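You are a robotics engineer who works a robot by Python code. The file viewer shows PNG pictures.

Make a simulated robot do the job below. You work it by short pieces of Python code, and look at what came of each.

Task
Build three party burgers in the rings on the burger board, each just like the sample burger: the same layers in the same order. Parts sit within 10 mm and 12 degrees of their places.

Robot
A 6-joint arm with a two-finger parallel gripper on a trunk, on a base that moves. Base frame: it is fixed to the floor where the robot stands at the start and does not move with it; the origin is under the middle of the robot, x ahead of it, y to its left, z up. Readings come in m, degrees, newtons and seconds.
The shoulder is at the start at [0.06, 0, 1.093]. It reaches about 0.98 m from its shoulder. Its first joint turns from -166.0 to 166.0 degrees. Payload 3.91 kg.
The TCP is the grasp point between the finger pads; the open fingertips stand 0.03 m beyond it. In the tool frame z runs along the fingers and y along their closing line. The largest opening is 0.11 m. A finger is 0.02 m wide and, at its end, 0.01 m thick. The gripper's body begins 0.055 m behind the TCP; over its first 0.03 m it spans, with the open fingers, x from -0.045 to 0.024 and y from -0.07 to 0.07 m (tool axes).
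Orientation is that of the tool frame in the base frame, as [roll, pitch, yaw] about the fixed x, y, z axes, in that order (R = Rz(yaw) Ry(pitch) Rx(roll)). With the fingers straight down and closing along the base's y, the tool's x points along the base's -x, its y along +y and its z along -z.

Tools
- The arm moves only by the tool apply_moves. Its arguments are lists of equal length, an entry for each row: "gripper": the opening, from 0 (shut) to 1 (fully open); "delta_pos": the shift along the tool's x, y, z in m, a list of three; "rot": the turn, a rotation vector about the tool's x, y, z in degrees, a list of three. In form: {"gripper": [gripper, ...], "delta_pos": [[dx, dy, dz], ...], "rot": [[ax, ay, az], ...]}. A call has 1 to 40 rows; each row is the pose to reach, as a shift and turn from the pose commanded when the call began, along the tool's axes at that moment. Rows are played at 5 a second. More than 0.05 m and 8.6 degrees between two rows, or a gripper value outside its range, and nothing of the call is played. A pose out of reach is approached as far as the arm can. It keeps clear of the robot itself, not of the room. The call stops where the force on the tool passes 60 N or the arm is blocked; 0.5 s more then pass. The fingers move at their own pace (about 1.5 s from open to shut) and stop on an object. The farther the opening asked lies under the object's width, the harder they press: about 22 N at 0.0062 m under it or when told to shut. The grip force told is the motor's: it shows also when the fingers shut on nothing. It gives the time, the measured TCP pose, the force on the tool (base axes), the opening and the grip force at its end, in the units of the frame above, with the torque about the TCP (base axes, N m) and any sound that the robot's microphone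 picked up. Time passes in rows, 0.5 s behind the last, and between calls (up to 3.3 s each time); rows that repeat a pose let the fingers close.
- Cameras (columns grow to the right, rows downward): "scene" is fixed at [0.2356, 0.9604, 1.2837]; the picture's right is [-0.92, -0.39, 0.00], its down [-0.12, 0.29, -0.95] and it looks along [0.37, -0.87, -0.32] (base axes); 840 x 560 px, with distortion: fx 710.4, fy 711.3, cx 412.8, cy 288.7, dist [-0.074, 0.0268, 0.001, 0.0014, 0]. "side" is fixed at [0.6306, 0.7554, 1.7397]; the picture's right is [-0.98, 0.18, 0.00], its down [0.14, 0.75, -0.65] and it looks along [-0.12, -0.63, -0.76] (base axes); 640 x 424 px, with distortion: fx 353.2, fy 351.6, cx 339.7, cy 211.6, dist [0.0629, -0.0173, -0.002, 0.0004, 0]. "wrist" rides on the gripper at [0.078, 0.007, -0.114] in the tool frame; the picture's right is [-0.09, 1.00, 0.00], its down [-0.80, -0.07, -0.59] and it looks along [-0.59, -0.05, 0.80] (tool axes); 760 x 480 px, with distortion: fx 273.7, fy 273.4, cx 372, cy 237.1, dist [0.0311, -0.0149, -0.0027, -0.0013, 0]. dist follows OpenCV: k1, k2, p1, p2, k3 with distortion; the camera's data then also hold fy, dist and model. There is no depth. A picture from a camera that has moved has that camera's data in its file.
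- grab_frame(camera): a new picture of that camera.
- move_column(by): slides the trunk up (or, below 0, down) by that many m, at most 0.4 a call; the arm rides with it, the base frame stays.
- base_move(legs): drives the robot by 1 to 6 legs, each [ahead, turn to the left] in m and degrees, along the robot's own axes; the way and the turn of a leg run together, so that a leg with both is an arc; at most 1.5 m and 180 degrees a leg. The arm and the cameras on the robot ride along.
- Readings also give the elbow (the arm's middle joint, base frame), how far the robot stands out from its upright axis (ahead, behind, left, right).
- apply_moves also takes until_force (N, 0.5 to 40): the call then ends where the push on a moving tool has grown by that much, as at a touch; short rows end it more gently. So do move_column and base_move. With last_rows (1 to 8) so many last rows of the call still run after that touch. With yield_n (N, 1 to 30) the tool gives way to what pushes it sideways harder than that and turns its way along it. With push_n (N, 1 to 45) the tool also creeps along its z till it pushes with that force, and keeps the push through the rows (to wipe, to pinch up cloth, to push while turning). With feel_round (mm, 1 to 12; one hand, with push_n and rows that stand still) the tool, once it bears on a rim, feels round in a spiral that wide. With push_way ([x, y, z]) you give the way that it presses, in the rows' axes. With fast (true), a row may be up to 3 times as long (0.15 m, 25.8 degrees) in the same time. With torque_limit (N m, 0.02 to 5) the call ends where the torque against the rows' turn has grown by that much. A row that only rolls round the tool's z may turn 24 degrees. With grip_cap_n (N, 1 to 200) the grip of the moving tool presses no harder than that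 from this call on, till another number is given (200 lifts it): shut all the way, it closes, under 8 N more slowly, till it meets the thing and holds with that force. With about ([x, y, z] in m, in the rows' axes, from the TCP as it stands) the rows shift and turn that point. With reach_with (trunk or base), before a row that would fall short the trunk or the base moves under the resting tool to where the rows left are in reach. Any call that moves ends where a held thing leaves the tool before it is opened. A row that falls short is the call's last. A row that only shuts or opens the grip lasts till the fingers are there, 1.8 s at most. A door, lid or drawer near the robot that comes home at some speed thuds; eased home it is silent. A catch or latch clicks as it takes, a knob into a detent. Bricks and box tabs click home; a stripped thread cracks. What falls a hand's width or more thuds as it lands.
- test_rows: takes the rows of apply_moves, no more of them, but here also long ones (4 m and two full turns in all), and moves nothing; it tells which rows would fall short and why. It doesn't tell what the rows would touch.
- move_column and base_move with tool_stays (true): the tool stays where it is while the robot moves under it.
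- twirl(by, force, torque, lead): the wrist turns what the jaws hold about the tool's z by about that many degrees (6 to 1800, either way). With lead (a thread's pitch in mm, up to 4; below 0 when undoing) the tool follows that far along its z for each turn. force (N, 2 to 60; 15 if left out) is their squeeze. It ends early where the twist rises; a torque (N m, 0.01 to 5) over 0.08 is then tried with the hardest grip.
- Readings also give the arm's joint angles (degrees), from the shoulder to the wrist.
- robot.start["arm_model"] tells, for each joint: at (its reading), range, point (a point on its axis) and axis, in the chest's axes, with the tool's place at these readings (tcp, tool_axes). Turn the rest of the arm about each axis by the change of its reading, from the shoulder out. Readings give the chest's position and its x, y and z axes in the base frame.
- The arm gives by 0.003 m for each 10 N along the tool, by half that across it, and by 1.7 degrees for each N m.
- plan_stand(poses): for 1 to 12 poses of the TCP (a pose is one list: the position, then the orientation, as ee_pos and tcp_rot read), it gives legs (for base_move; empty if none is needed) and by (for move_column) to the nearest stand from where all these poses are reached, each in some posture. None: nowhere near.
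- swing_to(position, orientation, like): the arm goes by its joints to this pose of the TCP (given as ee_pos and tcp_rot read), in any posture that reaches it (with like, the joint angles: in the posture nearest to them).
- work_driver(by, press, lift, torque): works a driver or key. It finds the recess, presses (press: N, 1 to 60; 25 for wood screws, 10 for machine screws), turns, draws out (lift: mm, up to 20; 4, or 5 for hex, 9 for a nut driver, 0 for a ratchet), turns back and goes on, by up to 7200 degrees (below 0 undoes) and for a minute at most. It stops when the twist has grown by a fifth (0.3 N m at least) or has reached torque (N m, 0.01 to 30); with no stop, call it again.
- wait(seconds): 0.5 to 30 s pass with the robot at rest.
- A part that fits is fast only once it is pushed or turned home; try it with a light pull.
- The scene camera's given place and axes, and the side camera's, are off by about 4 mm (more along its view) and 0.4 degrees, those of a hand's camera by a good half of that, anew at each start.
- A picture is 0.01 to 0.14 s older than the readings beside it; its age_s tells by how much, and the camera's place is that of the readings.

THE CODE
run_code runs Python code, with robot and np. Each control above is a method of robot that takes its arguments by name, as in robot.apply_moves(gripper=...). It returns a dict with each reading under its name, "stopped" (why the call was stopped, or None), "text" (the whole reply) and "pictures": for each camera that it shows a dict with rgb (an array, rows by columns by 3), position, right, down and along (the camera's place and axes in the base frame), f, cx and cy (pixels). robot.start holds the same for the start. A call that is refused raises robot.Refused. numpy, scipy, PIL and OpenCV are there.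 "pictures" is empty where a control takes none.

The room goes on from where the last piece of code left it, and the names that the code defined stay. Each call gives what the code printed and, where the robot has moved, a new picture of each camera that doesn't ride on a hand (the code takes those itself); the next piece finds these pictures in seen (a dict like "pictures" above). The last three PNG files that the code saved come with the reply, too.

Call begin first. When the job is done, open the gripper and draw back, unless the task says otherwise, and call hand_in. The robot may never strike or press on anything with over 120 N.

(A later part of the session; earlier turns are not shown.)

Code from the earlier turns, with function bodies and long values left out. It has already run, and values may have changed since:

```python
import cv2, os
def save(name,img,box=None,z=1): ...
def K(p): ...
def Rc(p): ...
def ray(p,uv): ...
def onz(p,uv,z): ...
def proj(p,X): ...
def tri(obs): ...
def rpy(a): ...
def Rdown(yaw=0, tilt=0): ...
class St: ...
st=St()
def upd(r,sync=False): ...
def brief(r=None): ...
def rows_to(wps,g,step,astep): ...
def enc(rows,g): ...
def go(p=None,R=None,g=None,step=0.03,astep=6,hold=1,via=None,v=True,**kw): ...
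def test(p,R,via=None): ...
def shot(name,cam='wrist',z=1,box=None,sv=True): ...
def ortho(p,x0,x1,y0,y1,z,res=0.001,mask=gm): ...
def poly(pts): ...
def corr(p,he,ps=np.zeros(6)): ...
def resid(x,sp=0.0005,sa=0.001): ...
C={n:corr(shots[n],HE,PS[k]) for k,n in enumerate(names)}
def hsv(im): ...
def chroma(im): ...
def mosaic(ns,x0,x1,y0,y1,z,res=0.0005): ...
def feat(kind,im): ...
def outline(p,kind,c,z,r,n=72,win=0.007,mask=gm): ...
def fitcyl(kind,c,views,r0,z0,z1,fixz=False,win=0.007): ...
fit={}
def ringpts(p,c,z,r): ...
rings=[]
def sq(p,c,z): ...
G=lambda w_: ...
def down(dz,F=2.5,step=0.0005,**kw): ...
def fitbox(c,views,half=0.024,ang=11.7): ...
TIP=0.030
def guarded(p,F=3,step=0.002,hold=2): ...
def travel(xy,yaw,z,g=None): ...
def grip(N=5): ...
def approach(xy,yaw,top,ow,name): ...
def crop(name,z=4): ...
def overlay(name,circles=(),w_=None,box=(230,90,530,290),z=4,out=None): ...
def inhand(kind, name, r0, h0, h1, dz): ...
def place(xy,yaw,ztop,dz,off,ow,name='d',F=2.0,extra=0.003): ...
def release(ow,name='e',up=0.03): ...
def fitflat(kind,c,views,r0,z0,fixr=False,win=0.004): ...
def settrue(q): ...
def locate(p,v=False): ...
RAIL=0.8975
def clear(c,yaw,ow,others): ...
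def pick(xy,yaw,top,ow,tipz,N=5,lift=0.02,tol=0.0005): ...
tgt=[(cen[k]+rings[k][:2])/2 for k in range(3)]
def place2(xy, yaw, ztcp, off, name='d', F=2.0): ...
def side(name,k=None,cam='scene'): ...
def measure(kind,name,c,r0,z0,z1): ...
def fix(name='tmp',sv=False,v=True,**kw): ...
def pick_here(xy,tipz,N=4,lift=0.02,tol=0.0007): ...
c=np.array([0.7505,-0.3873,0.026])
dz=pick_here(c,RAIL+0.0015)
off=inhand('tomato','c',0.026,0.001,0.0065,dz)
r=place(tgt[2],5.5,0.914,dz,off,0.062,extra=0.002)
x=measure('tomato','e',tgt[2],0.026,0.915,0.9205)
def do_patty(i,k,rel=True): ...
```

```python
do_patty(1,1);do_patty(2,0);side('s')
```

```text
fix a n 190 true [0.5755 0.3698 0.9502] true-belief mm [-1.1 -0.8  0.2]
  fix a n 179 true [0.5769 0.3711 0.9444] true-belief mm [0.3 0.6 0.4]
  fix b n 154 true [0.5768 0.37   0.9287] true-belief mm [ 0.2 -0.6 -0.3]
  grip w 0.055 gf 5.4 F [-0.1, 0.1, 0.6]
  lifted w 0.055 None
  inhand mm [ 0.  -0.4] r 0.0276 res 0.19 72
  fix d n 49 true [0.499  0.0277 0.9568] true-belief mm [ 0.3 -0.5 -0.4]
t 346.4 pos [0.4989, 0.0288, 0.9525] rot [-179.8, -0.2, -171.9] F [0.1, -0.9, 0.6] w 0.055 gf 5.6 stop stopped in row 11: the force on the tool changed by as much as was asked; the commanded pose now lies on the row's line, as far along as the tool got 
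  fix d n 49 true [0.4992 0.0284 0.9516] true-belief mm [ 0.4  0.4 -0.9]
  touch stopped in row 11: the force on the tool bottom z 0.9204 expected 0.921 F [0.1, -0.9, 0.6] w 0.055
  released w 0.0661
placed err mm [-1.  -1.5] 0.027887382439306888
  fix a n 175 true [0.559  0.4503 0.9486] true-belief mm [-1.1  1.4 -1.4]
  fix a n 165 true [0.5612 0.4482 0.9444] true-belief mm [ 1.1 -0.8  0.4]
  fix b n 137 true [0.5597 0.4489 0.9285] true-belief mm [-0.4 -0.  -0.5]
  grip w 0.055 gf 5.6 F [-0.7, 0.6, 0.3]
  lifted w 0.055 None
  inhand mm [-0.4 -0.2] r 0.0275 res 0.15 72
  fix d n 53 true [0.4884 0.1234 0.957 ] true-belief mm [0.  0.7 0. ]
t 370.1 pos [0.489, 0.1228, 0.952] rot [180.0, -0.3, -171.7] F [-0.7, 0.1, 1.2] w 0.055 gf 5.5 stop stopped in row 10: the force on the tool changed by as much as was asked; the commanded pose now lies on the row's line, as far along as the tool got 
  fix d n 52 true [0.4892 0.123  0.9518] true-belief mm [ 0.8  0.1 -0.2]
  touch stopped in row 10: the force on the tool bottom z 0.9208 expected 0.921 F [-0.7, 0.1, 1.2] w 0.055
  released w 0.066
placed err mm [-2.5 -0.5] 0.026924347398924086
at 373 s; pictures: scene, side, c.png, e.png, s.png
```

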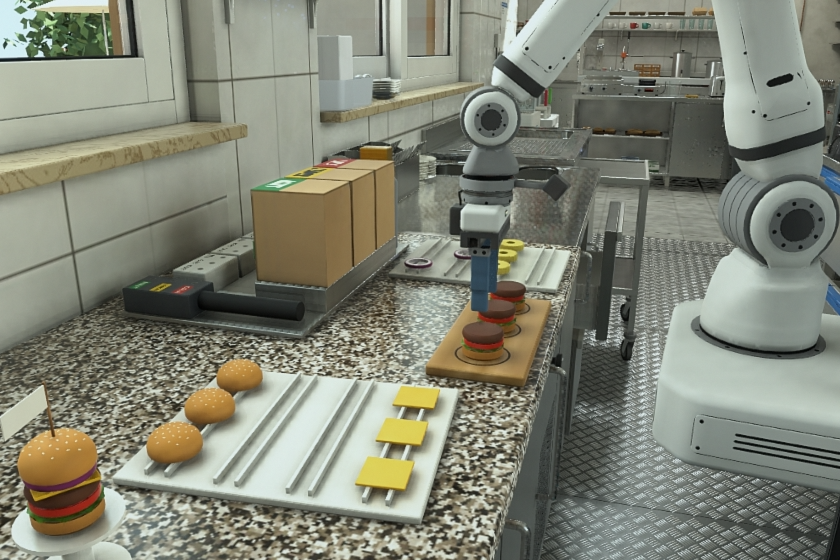

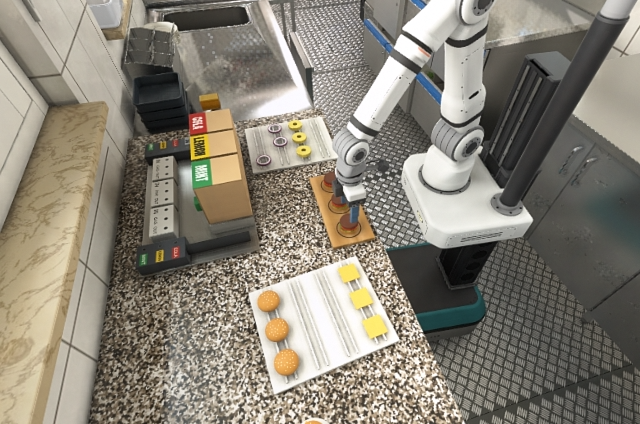

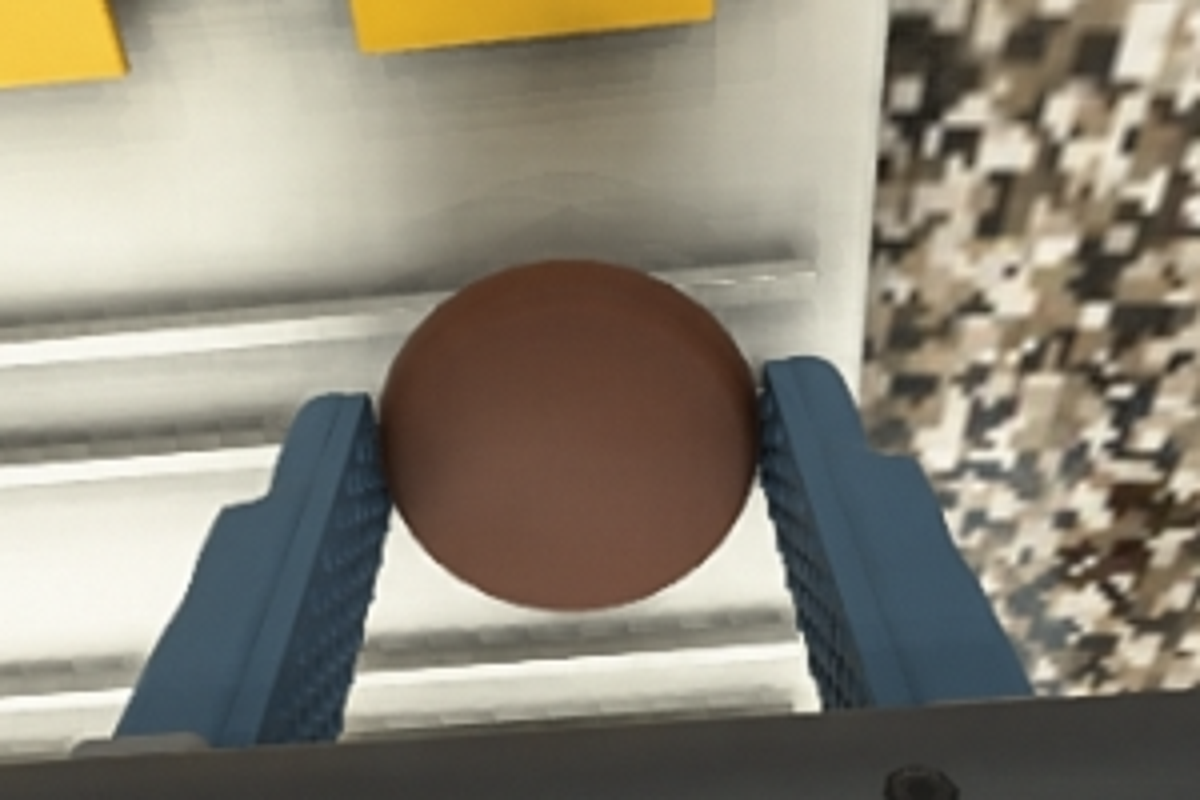

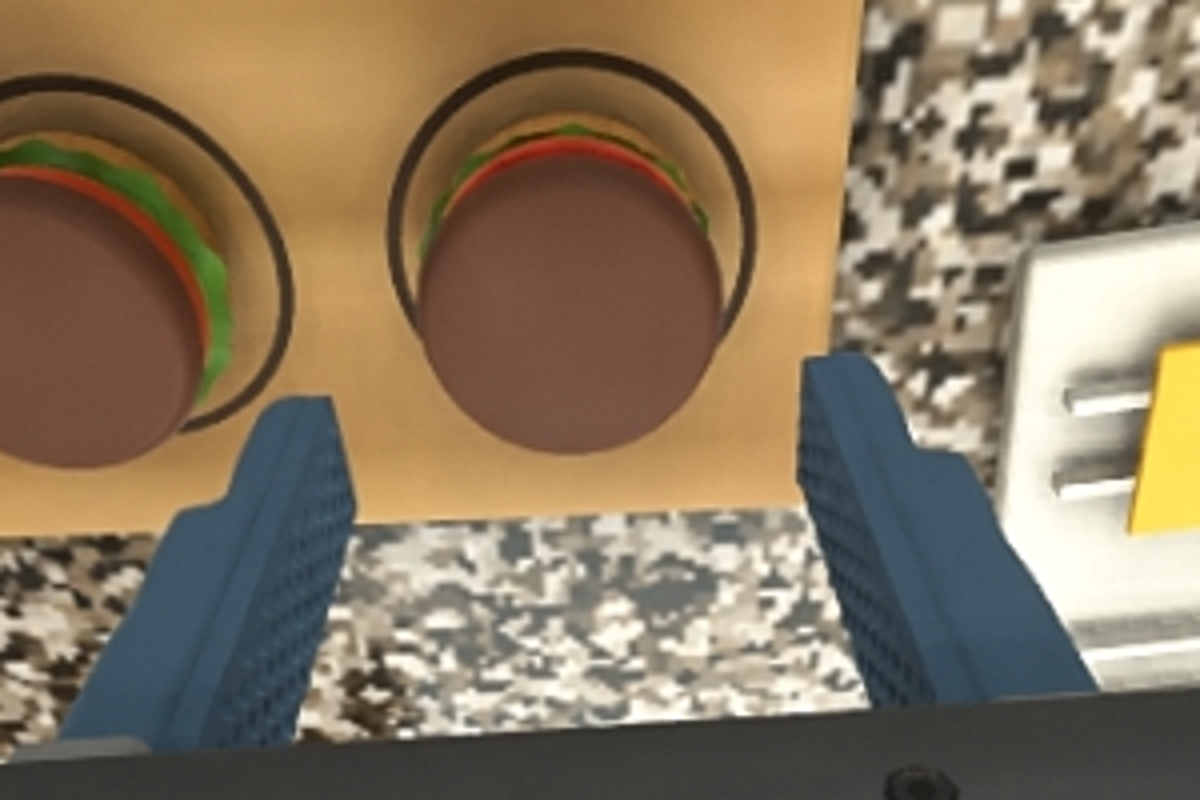

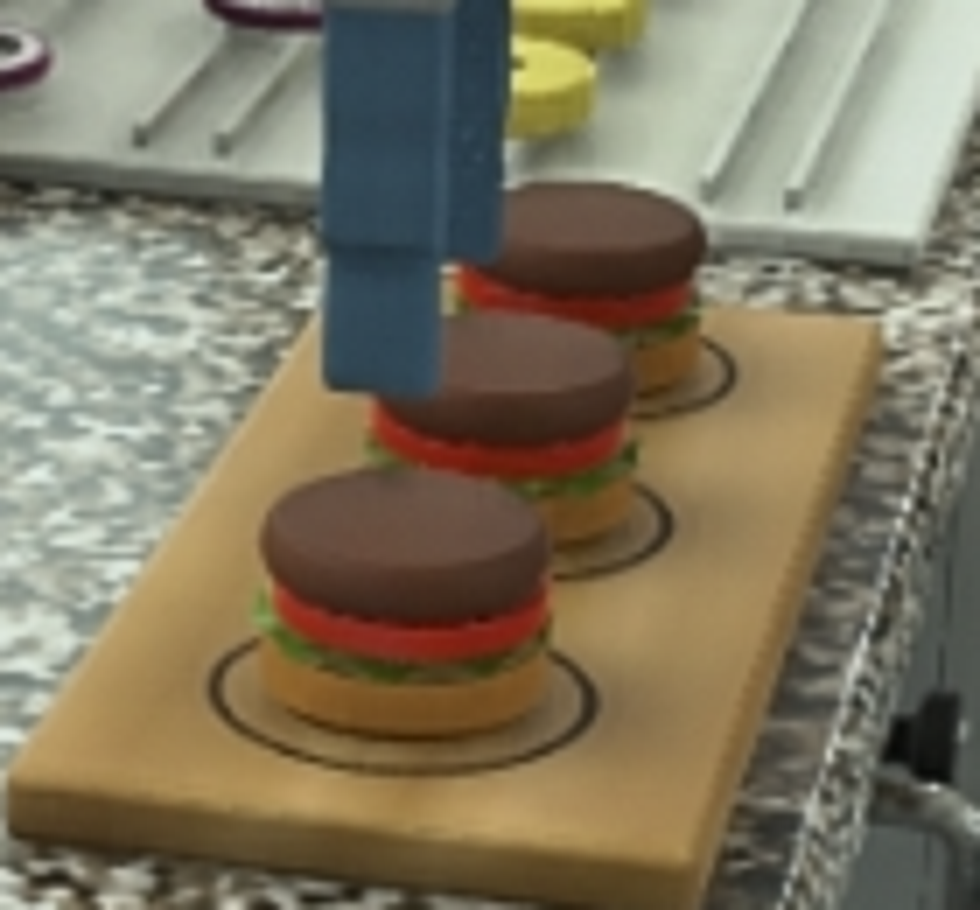

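```python
ch=[np.array(c) for c in [(0.5202,0.2772),(0.5039,0.3555),(0.4876,0.4339)]]
def cheese_pose(name,c,z):
    q=C[name];im,m,_=ortho(q,c[0]-0.045,c[0]+0.045,c[1]-0.045,c[1]+0.045,z,0.0002,mask=None)
    H=hsv(im);M=((H[...,0]>=20)&(H[...,0]<=32)&(H[...,1]>130)&(H[...,2]>110)).astype(np.uint8)
    M=cv2.morphologyEx(M,cv2.MORPH_OPEN,np.ones((15,15),np.uint8))
    n,lab=cv2.connectedComponents(M);M=(lab==lab[225,225]).astype(np.uint8)
    cs,_=cv2.findContours(M,cv2.RETR_EXTERNAL,cv2.CHAIN_APPROX_NONE);(a,b),(w_,h_),an=cv2.minAreaRect(cs[0])
    return np.array([c[0]-0.045+b*0.0002,c[1]-0.045+a*0.0002,w_*0.0002,h_*0.0002,(-an)%90])
def pick_cheese(i):
    dz=pick(ch[i],-78.24,0.903,0.060,RAIL-0.001,N=4);crop('c')
    q=C['c'];x=cheese_pose('c',q['true'],q['true'][2]-dz+0.0015);off=q['R'].inv().apply(np.r_[x[:2]-q['true'][:2],0]);off[2]=0
    print('  cheese in hand',x,np.round(off*1000,1));return dz,off
dz,off=pick_cheese(0)
p=robot.grab_frame(camera='scene')['pictures']['scene'];save('s.png',p['rgb'],(350,330,480,450),7)
```

```text
fix a n 51 true [0.5211 0.2771 0.9432] true-belief mm [ 0.9 -0.1  0.2]
  fix a n 49 true [0.5198 0.2778 0.9371] true-belief mm [-0.4  0.6  0.1]
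  fix b n 45 true [0.52   0.2773 0.926 ] true-belief mm [-0.2  0.1 -0.5]
  fix b n 44 true [0.5201 0.2774 0.9268] true-belief mm [-0.1  0.2  0.3]
  grip w 0.0477 gf 4.5 F [0.8, -0.8, 0.6]
  lifted w 0.0477 None
  cheese in hand [ 0.5197  0.2775  0.048   0.0489 11.8887] [ 0.1 -0.4  0. ]
at 386 s; pictures: scene, side, c.png, s.png
```

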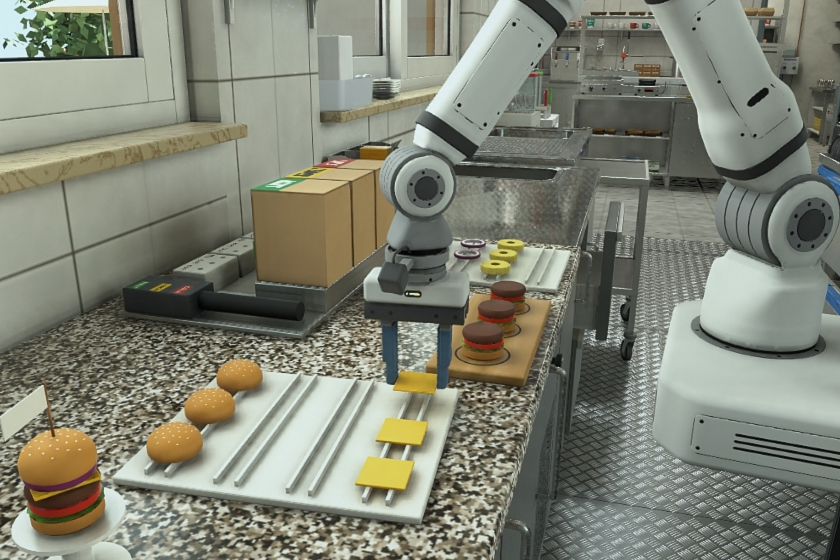

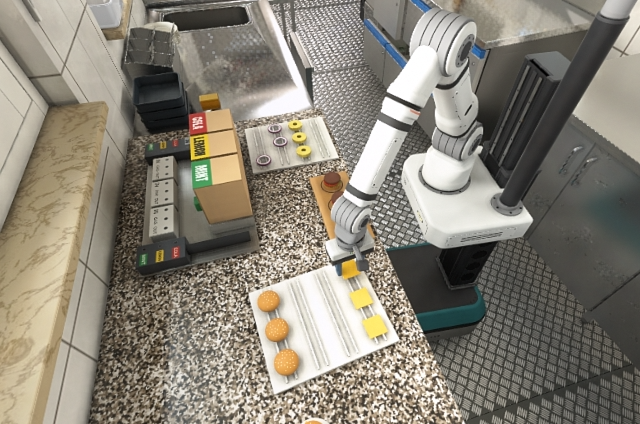

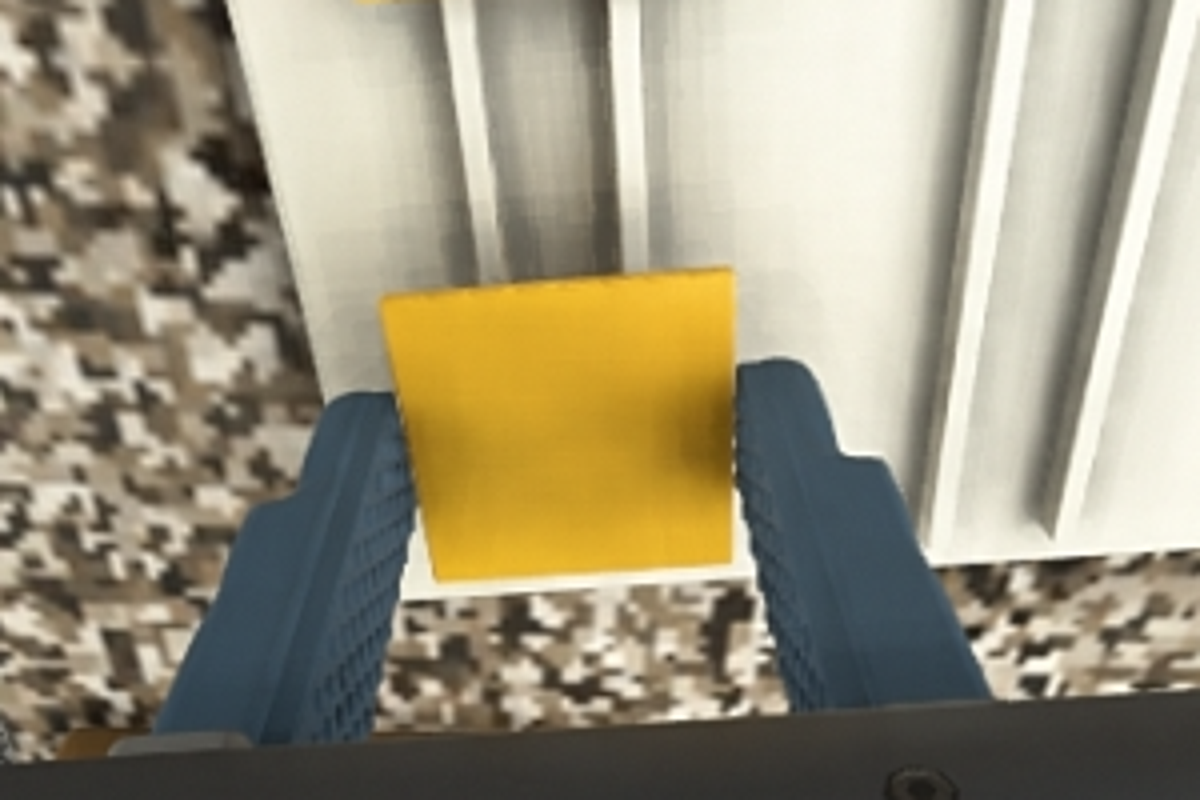

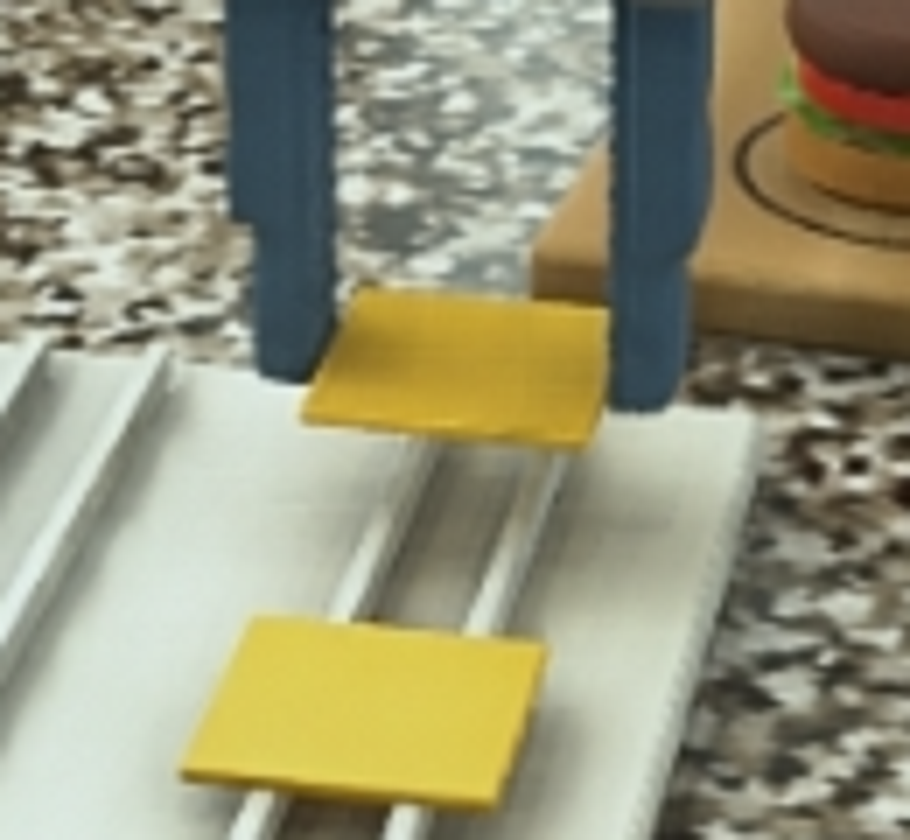

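```python
r=place(tgt[2],-28,0.932,0.030,off,0.06,extra=0.003);crop('d');side('s');print(C['d']['true'])
```

```text
fix d n 127 true [ 0.5088 -0.0656  0.9675] true-belief mm [ 0.1 -0.6  0.5]
t 394.3 pos [0.5078, -0.0646, 0.9617] rot [-179.8, -0.2, 152.1] F [-0.3, 0.5, 1.5] w 0.0477 gf 3.9 stop stopped in row 10: the force on the tool changed by as much as was asked; the commanded pose now lies on the row's line, as far along as the tool got 
  fix d n 123 true [ 0.5083 -0.0647  0.9621] true-belief mm [-0.4  0.5  0.4]
  touch stopped in row 10: the force on the tool bottom z 0.9321 expected 0.932 F [-0.3, 0.5, 1.5] w 0.0477
[ 0.5083 -0.0647  0.9621]
at 394 s; pictures: scene, side, d.png, s.png
```

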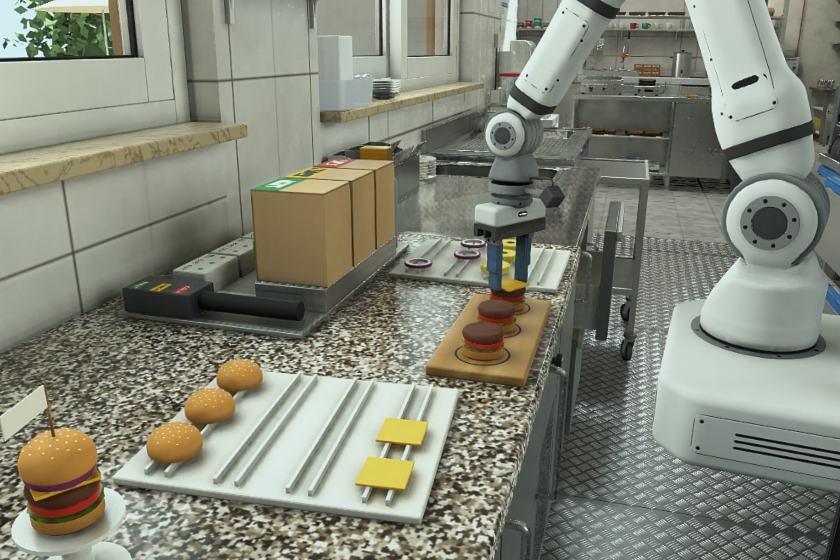

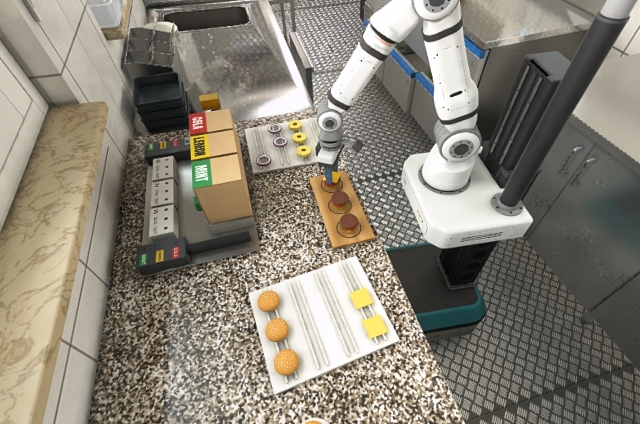

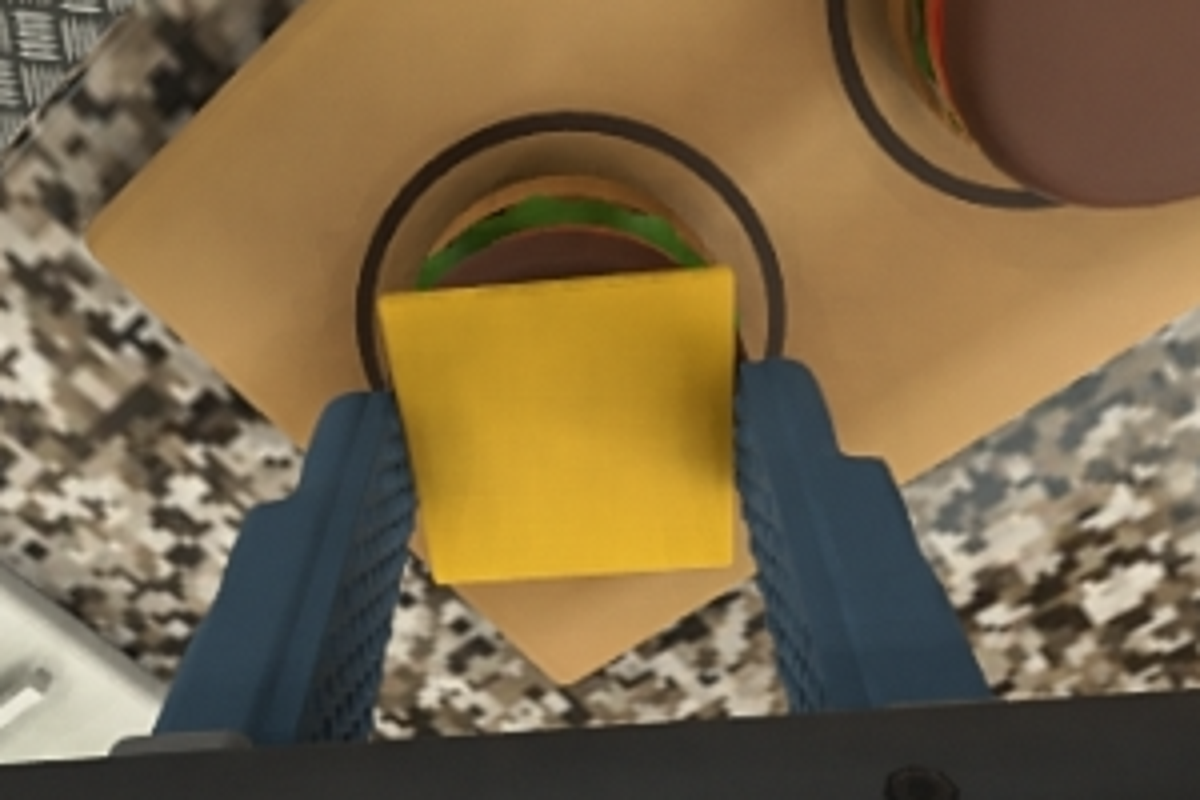

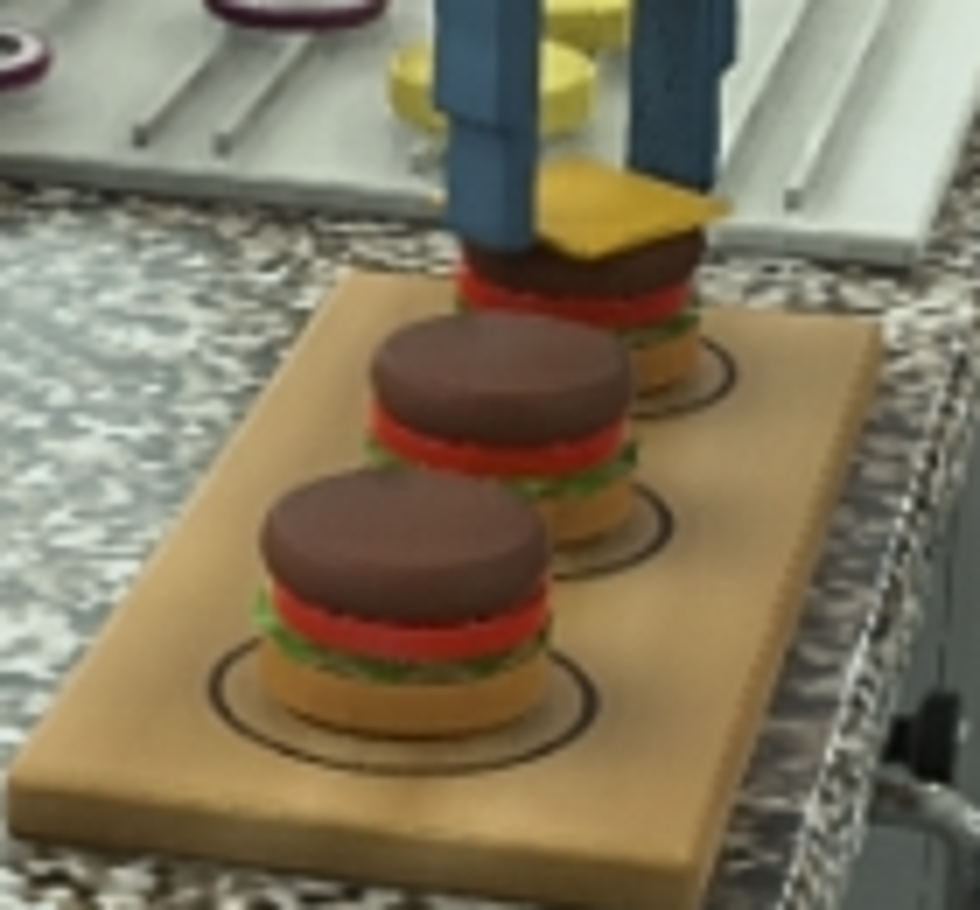

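```python
def rel_cheese(k):
    go(st.p+[0,0,0.0007],hold=1,v=False)
    release(0.060,'e',up=0.05);crop('e')
    x=cheese_pose('e',tgt[k],0.9335);print('placed',x,np.round((x[:2]-rings[k][:2])*1000,1))
rel_cheese(2);os.replace('e.png','e0.png')
dz,off=pick_cheese(1)
assert 0.046<st.r['gripper_width']<0.05 and np.linalg.norm(off)<0.004
r=place(tgt[1],-28,0.932,0.030,off,0.06,extra=0.0015)
rel_cheese(1);side('s')
```

```text
released w 0.0595
placed [ 0.5087 -0.065   0.0498  0.0496 61.8214] [-0.4  0.7]
  fix a n 21 true [0.5031 0.3549 0.9431] true-belief mm [-0.8 -0.6  0.1]
  fix a n 19 true [0.5043 0.3558 0.9371] true-belief mm [0.4 0.3 0.1]
  fix b n 19 true [0.504  0.3558 0.9266] true-belief mm [0.1 0.3 0.1]
  grip w 0.0477 gf 4.3 F [-0.1, 0.6, 0.7]
  lifted w 0.0477 None
  cheese in hand [ 0.504   0.3557  0.048   0.0494 11.3839] [-0.3 -0.5  0. ]
  fix d n 110 true [0.4986 0.0282 0.9676] true-belief mm [-0.  -0.2  0.6]
t 418.5 pos [0.4989, 0.0293, 0.9626] rot [-179.7, -0.2, 152.1] F [-1.0, 0.6, 0.7] w 0.0477 gf 4.2 stop stopped in row 12: the force on the tool changed by as much as was asked; the commanded pose now lies on the row's line, as far along as the tool got 
  fix d n 111 true [0.4991 0.0283 0.9622] true-belief mm [ 0.5 -0.  -0.4]
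  touch stopped in row 12: the force on the tool bottom z 0.9322 expected 0.932 F [-1.0, 0.6, 0.7] w 0.0477
  released w 0.0596
placed [ 0.4997  0.0288  0.0505  0.0503 61.9908] [0.6 0.2]
at 423 s; pictures: scene, side, c.png, e.png, s.png
```

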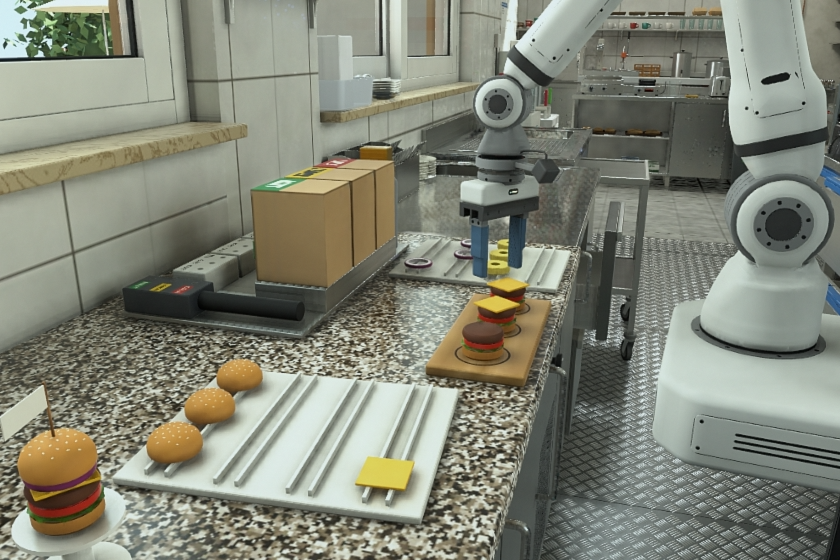

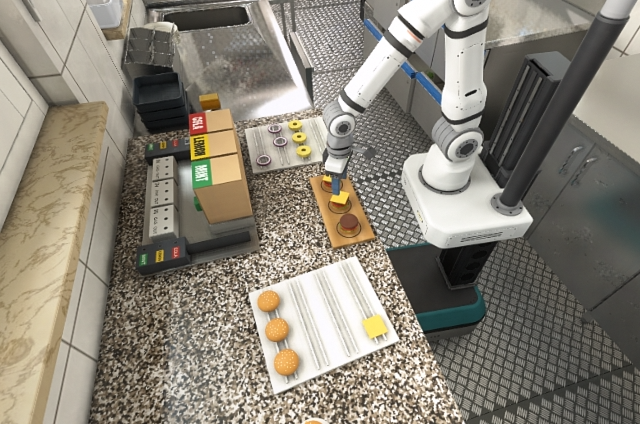

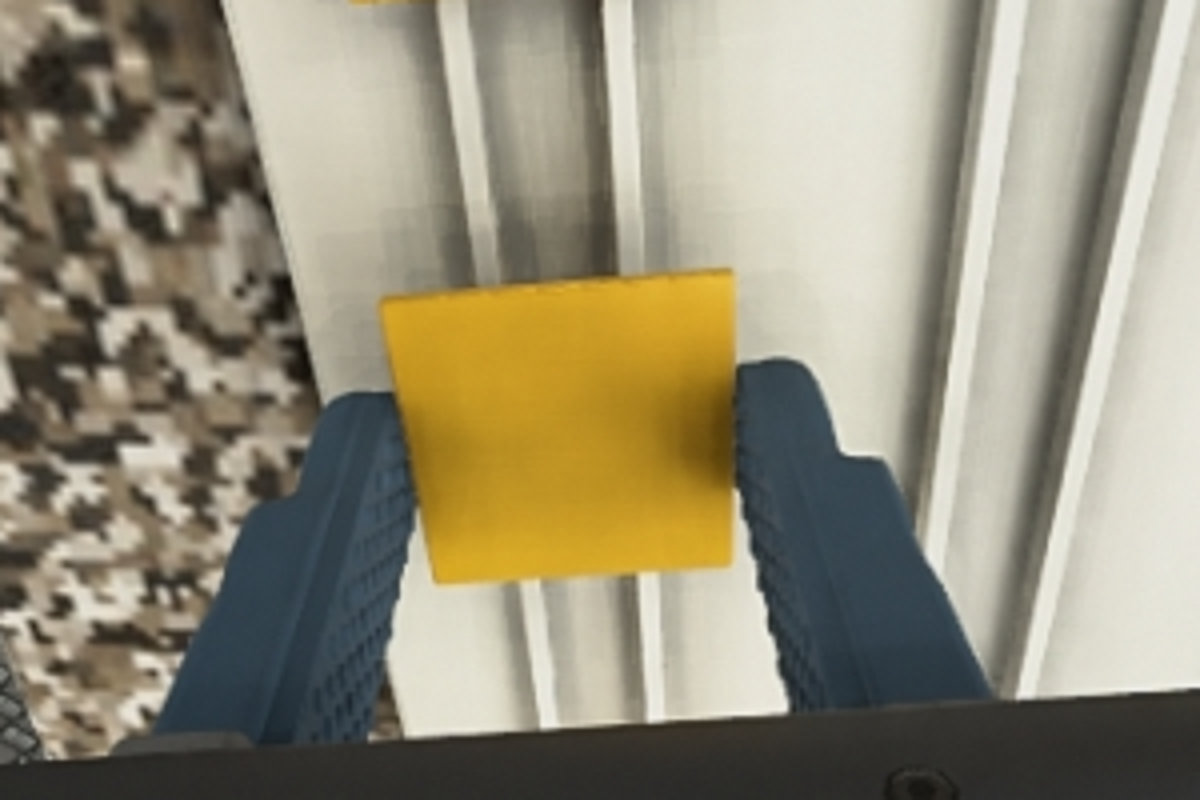

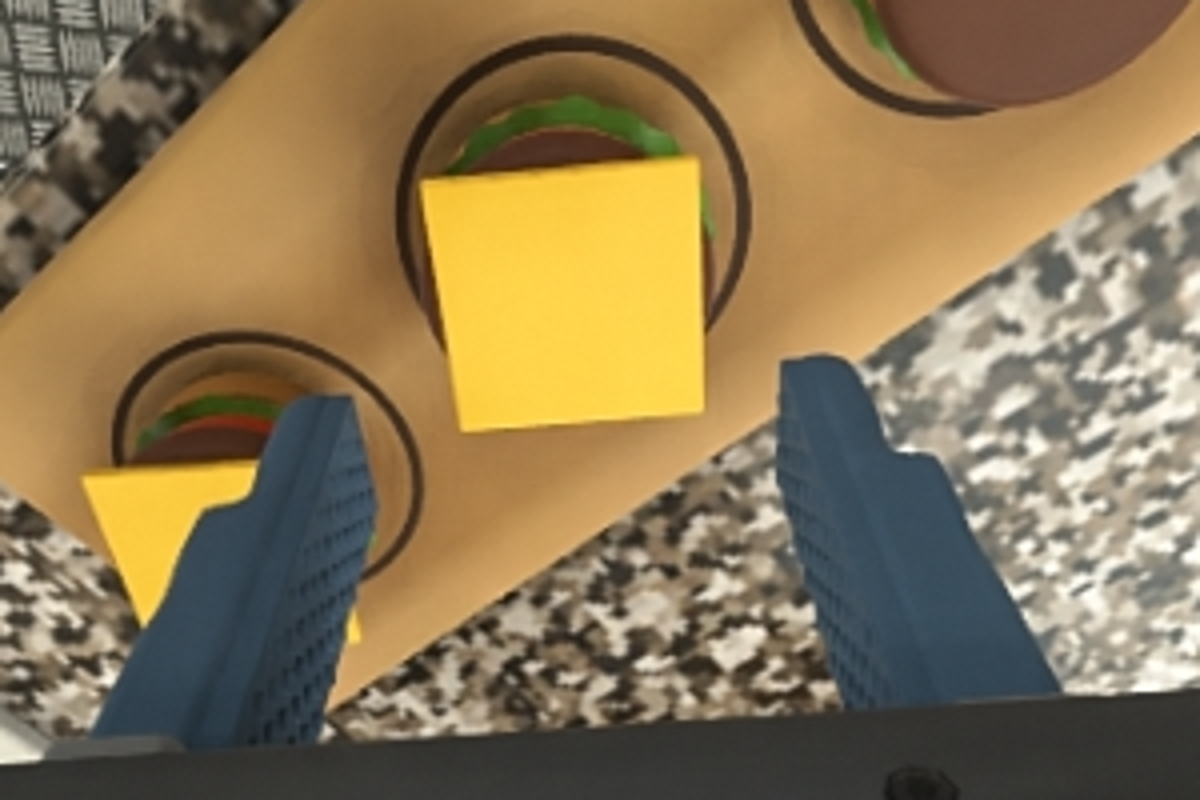

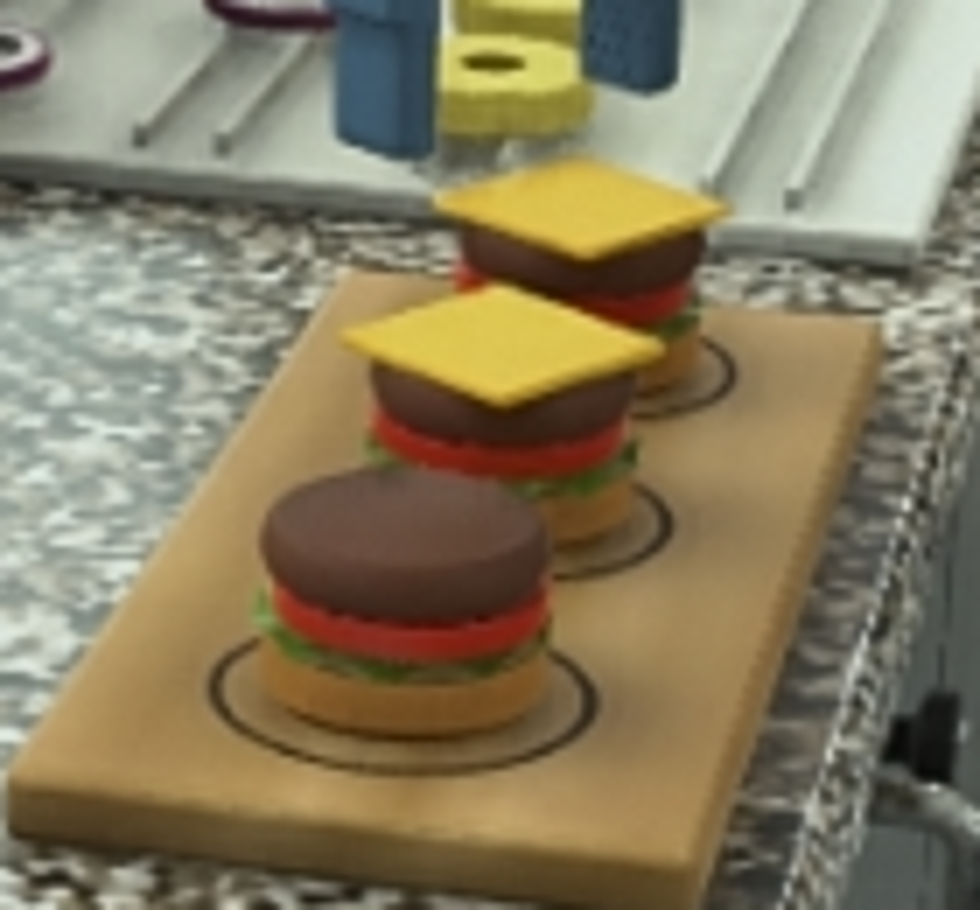

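```python
dz,off=pick_cheese(2)
assert 0.046<st.r['gripper_width']<0.05 and np.linalg.norm(off)<0.004
r=place(tgt[0],-28,0.932,0.030,off,0.06,extra=0.0015)
rel_cheese(0)
dz=pick(fit['onion'][1],5.5,0.905,0.062,RAIL+0.0012,N=4,tol=0.0007);crop('c')
off=inhand('onion','c',0.026,0.001,0.006,dz);side('s')
```

```text
fix a n 9 true [0.486  0.4339 0.9414] true-belief mm [-1.6 -0.  -1.6]
  fix a n 7 true [0.4876 0.4336 0.9377] true-belief mm [ 0.  -0.3  0.7]
  fix b n 7 true [0.4875 0.4342 0.9266] true-belief mm [-0.1  0.3  0.1]
  grip w 0.0479 gf 2.6 F [0.3, -0.5, 0.8]
  lifted w 0.0479 None
  cheese in hand [ 0.488   0.4333  0.048   0.0496 11.4755] [-1.1 -0.5  0. ]
  fix d n 4 true [0.4878 0.1231 0.9671] true-belief mm [-0.4 -0.3  0.1]
t 442.2 pos [0.4882, 0.1241, 0.9628] rot [-179.8, -0.1, 152.1] F [0.5, -0.5, 0.7] w 0.0479 gf 2.4 stop stopped in row 10: the force on the tool changed by as much as was asked; the commanded pose now lies on the row's line, as far along as the tool got 
  fix d n 7 true [0.4881 0.1237 0.9627] true-belief mm [ 0.1  0.4 -0.1]
  touch stopped in row 10: the force on the tool bottom z 0.9327 expected 0.932 F [0.5, -0.5, 0.7] w 0.0479
  released w 0.0596
placed [ 0.4897  0.1234  0.0503  0.0505 61.9093] [0.6 0.4]
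  fix a n 101 true [ 0.6605 -0.3175  0.9458] true-belief mm [ 0.4 -0.8  0.8]
  fix a n 93 true [ 0.66   -0.316   0.9383] true-belief mm [-0.   0.6 -0.7]
  fix b n 80 true [ 0.6599 -0.3164  0.9284] true-belief mm [-0.2  0.2 -0.3]
  grip w 0.0527 gf 4.3 F [0.5, 0.3, -0.3]
  lifted w 0.0527 None
  inhand mm [-0.5 -0.2] r 0.0259 res 0.07 72
at 458 s; pictures: scene, side, e.png, c.png, s.png
```

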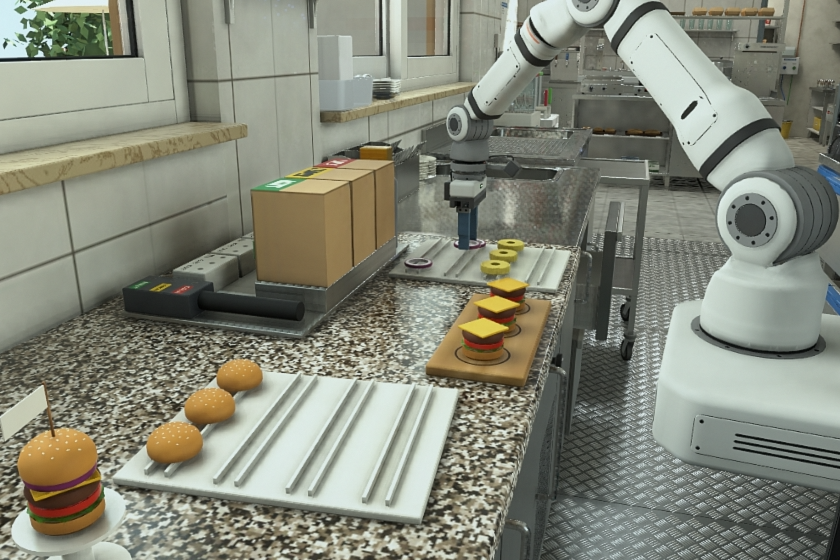

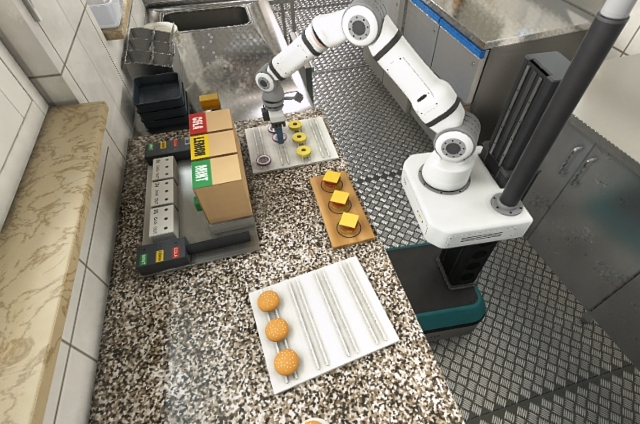

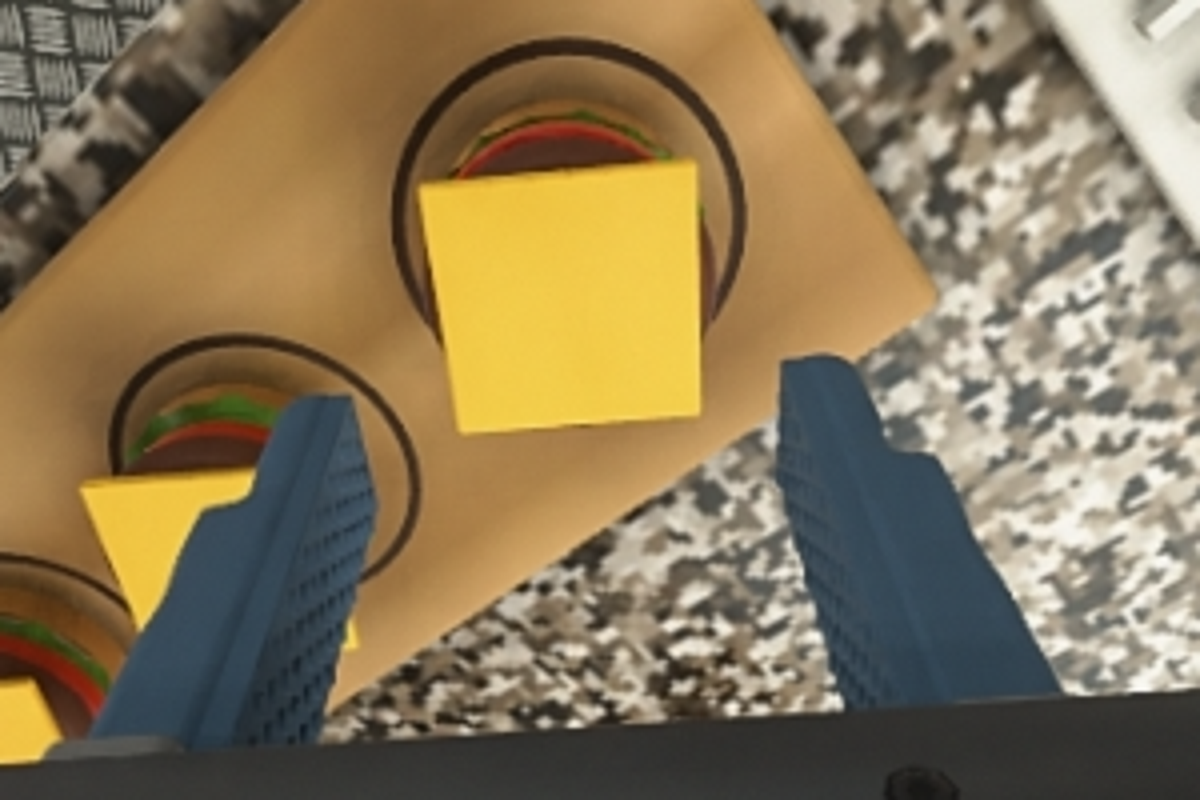

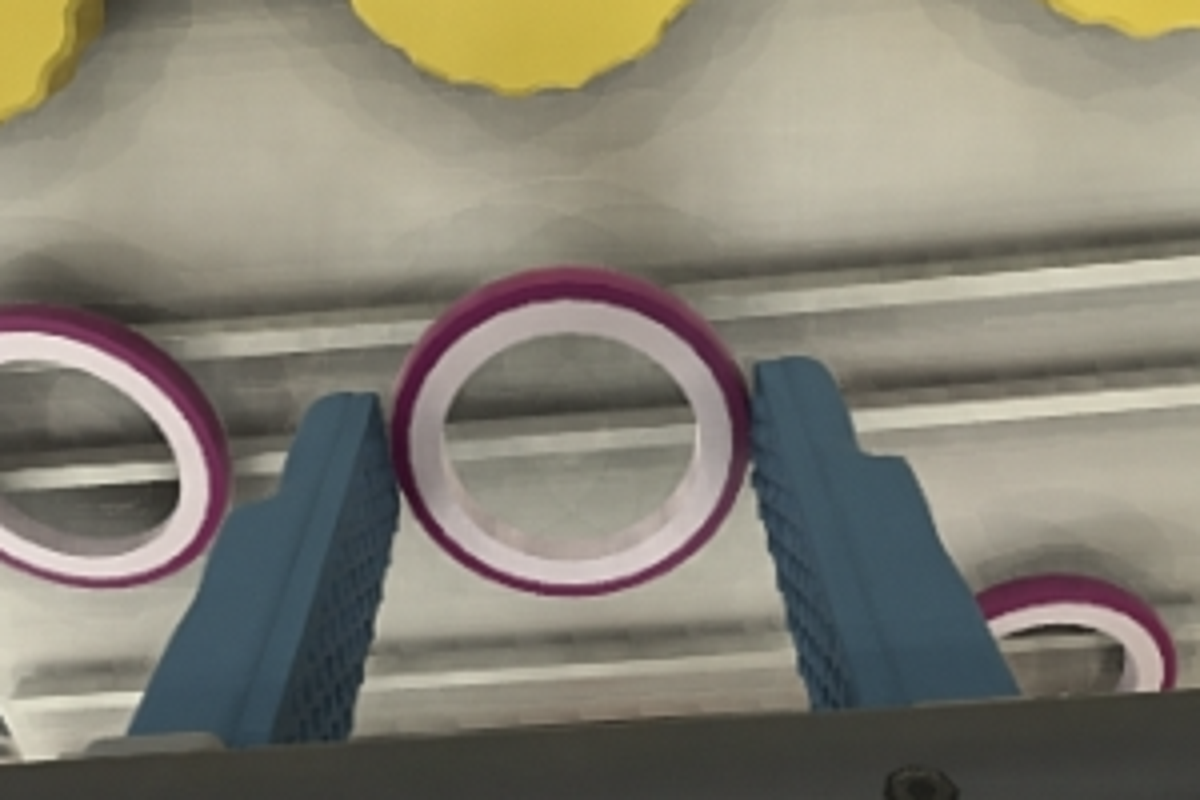

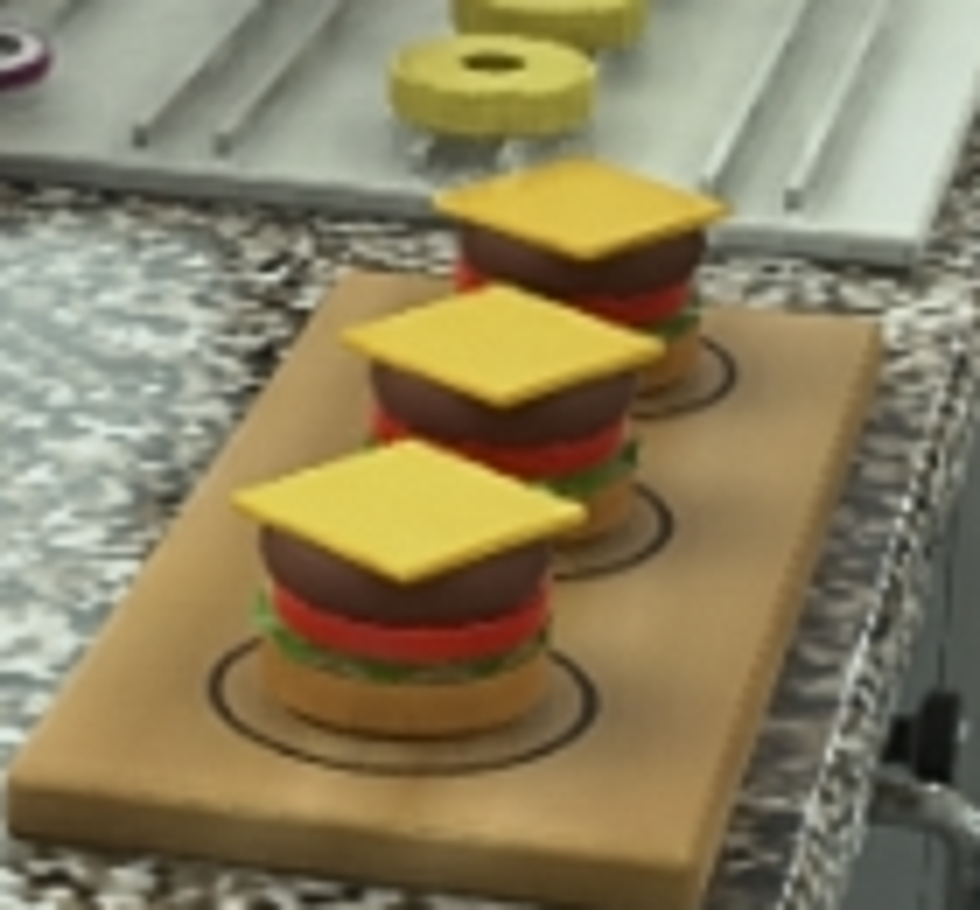

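```python
def feat(kind,im):
    f=im.astype(np.float32);R,G_,B=f[...,0],f[...,1],f[...,2]
    if kind=='lettuce': return G_-B
    if kind=='onionin': return B
    if kind in('tomato','patty','onion'): return (R-G_)
    if kind=='buntop': return B
    return R-B
def put_onion(k,dz,off):
    r=place(tgt[k],-28,0.935,dz,off,0.062,extra=0.003)
    assert r['stopped']
    release(0.063,'e',up=0.05)
    overlay('e',[(*rings[k][:2],0.026,0.941)])
put_onion(0,dz,off);side('s')
```

```text
fix d n 8 true [0.4888 0.1227 0.9705] true-belief mm [ 0.4 -0.2 -0.4]
t 467.0 pos [0.4882, 0.1229, 0.9671] rot [-179.5, -0.2, 152.3] F [-0.4, -0.4, 0.1] w 0.0527 gf 4.2 stop stopped in row 8: the force on the tool changed by as much as was asked; the commanded pose now lies on the row's line, as far along as the tool got 
  fix d n 7 true [0.4889 0.1229 0.9672] true-belief mm [0.2 0.1 0.1]
  touch stopped in row 8: the force on the tool  bottom z 0.9363 expected 0.935 F [-0.4, -0.4, 0.1] w 0.0527
  released w 0.0634
at 470 s; pictures: scene, side, e.png, s.png
```

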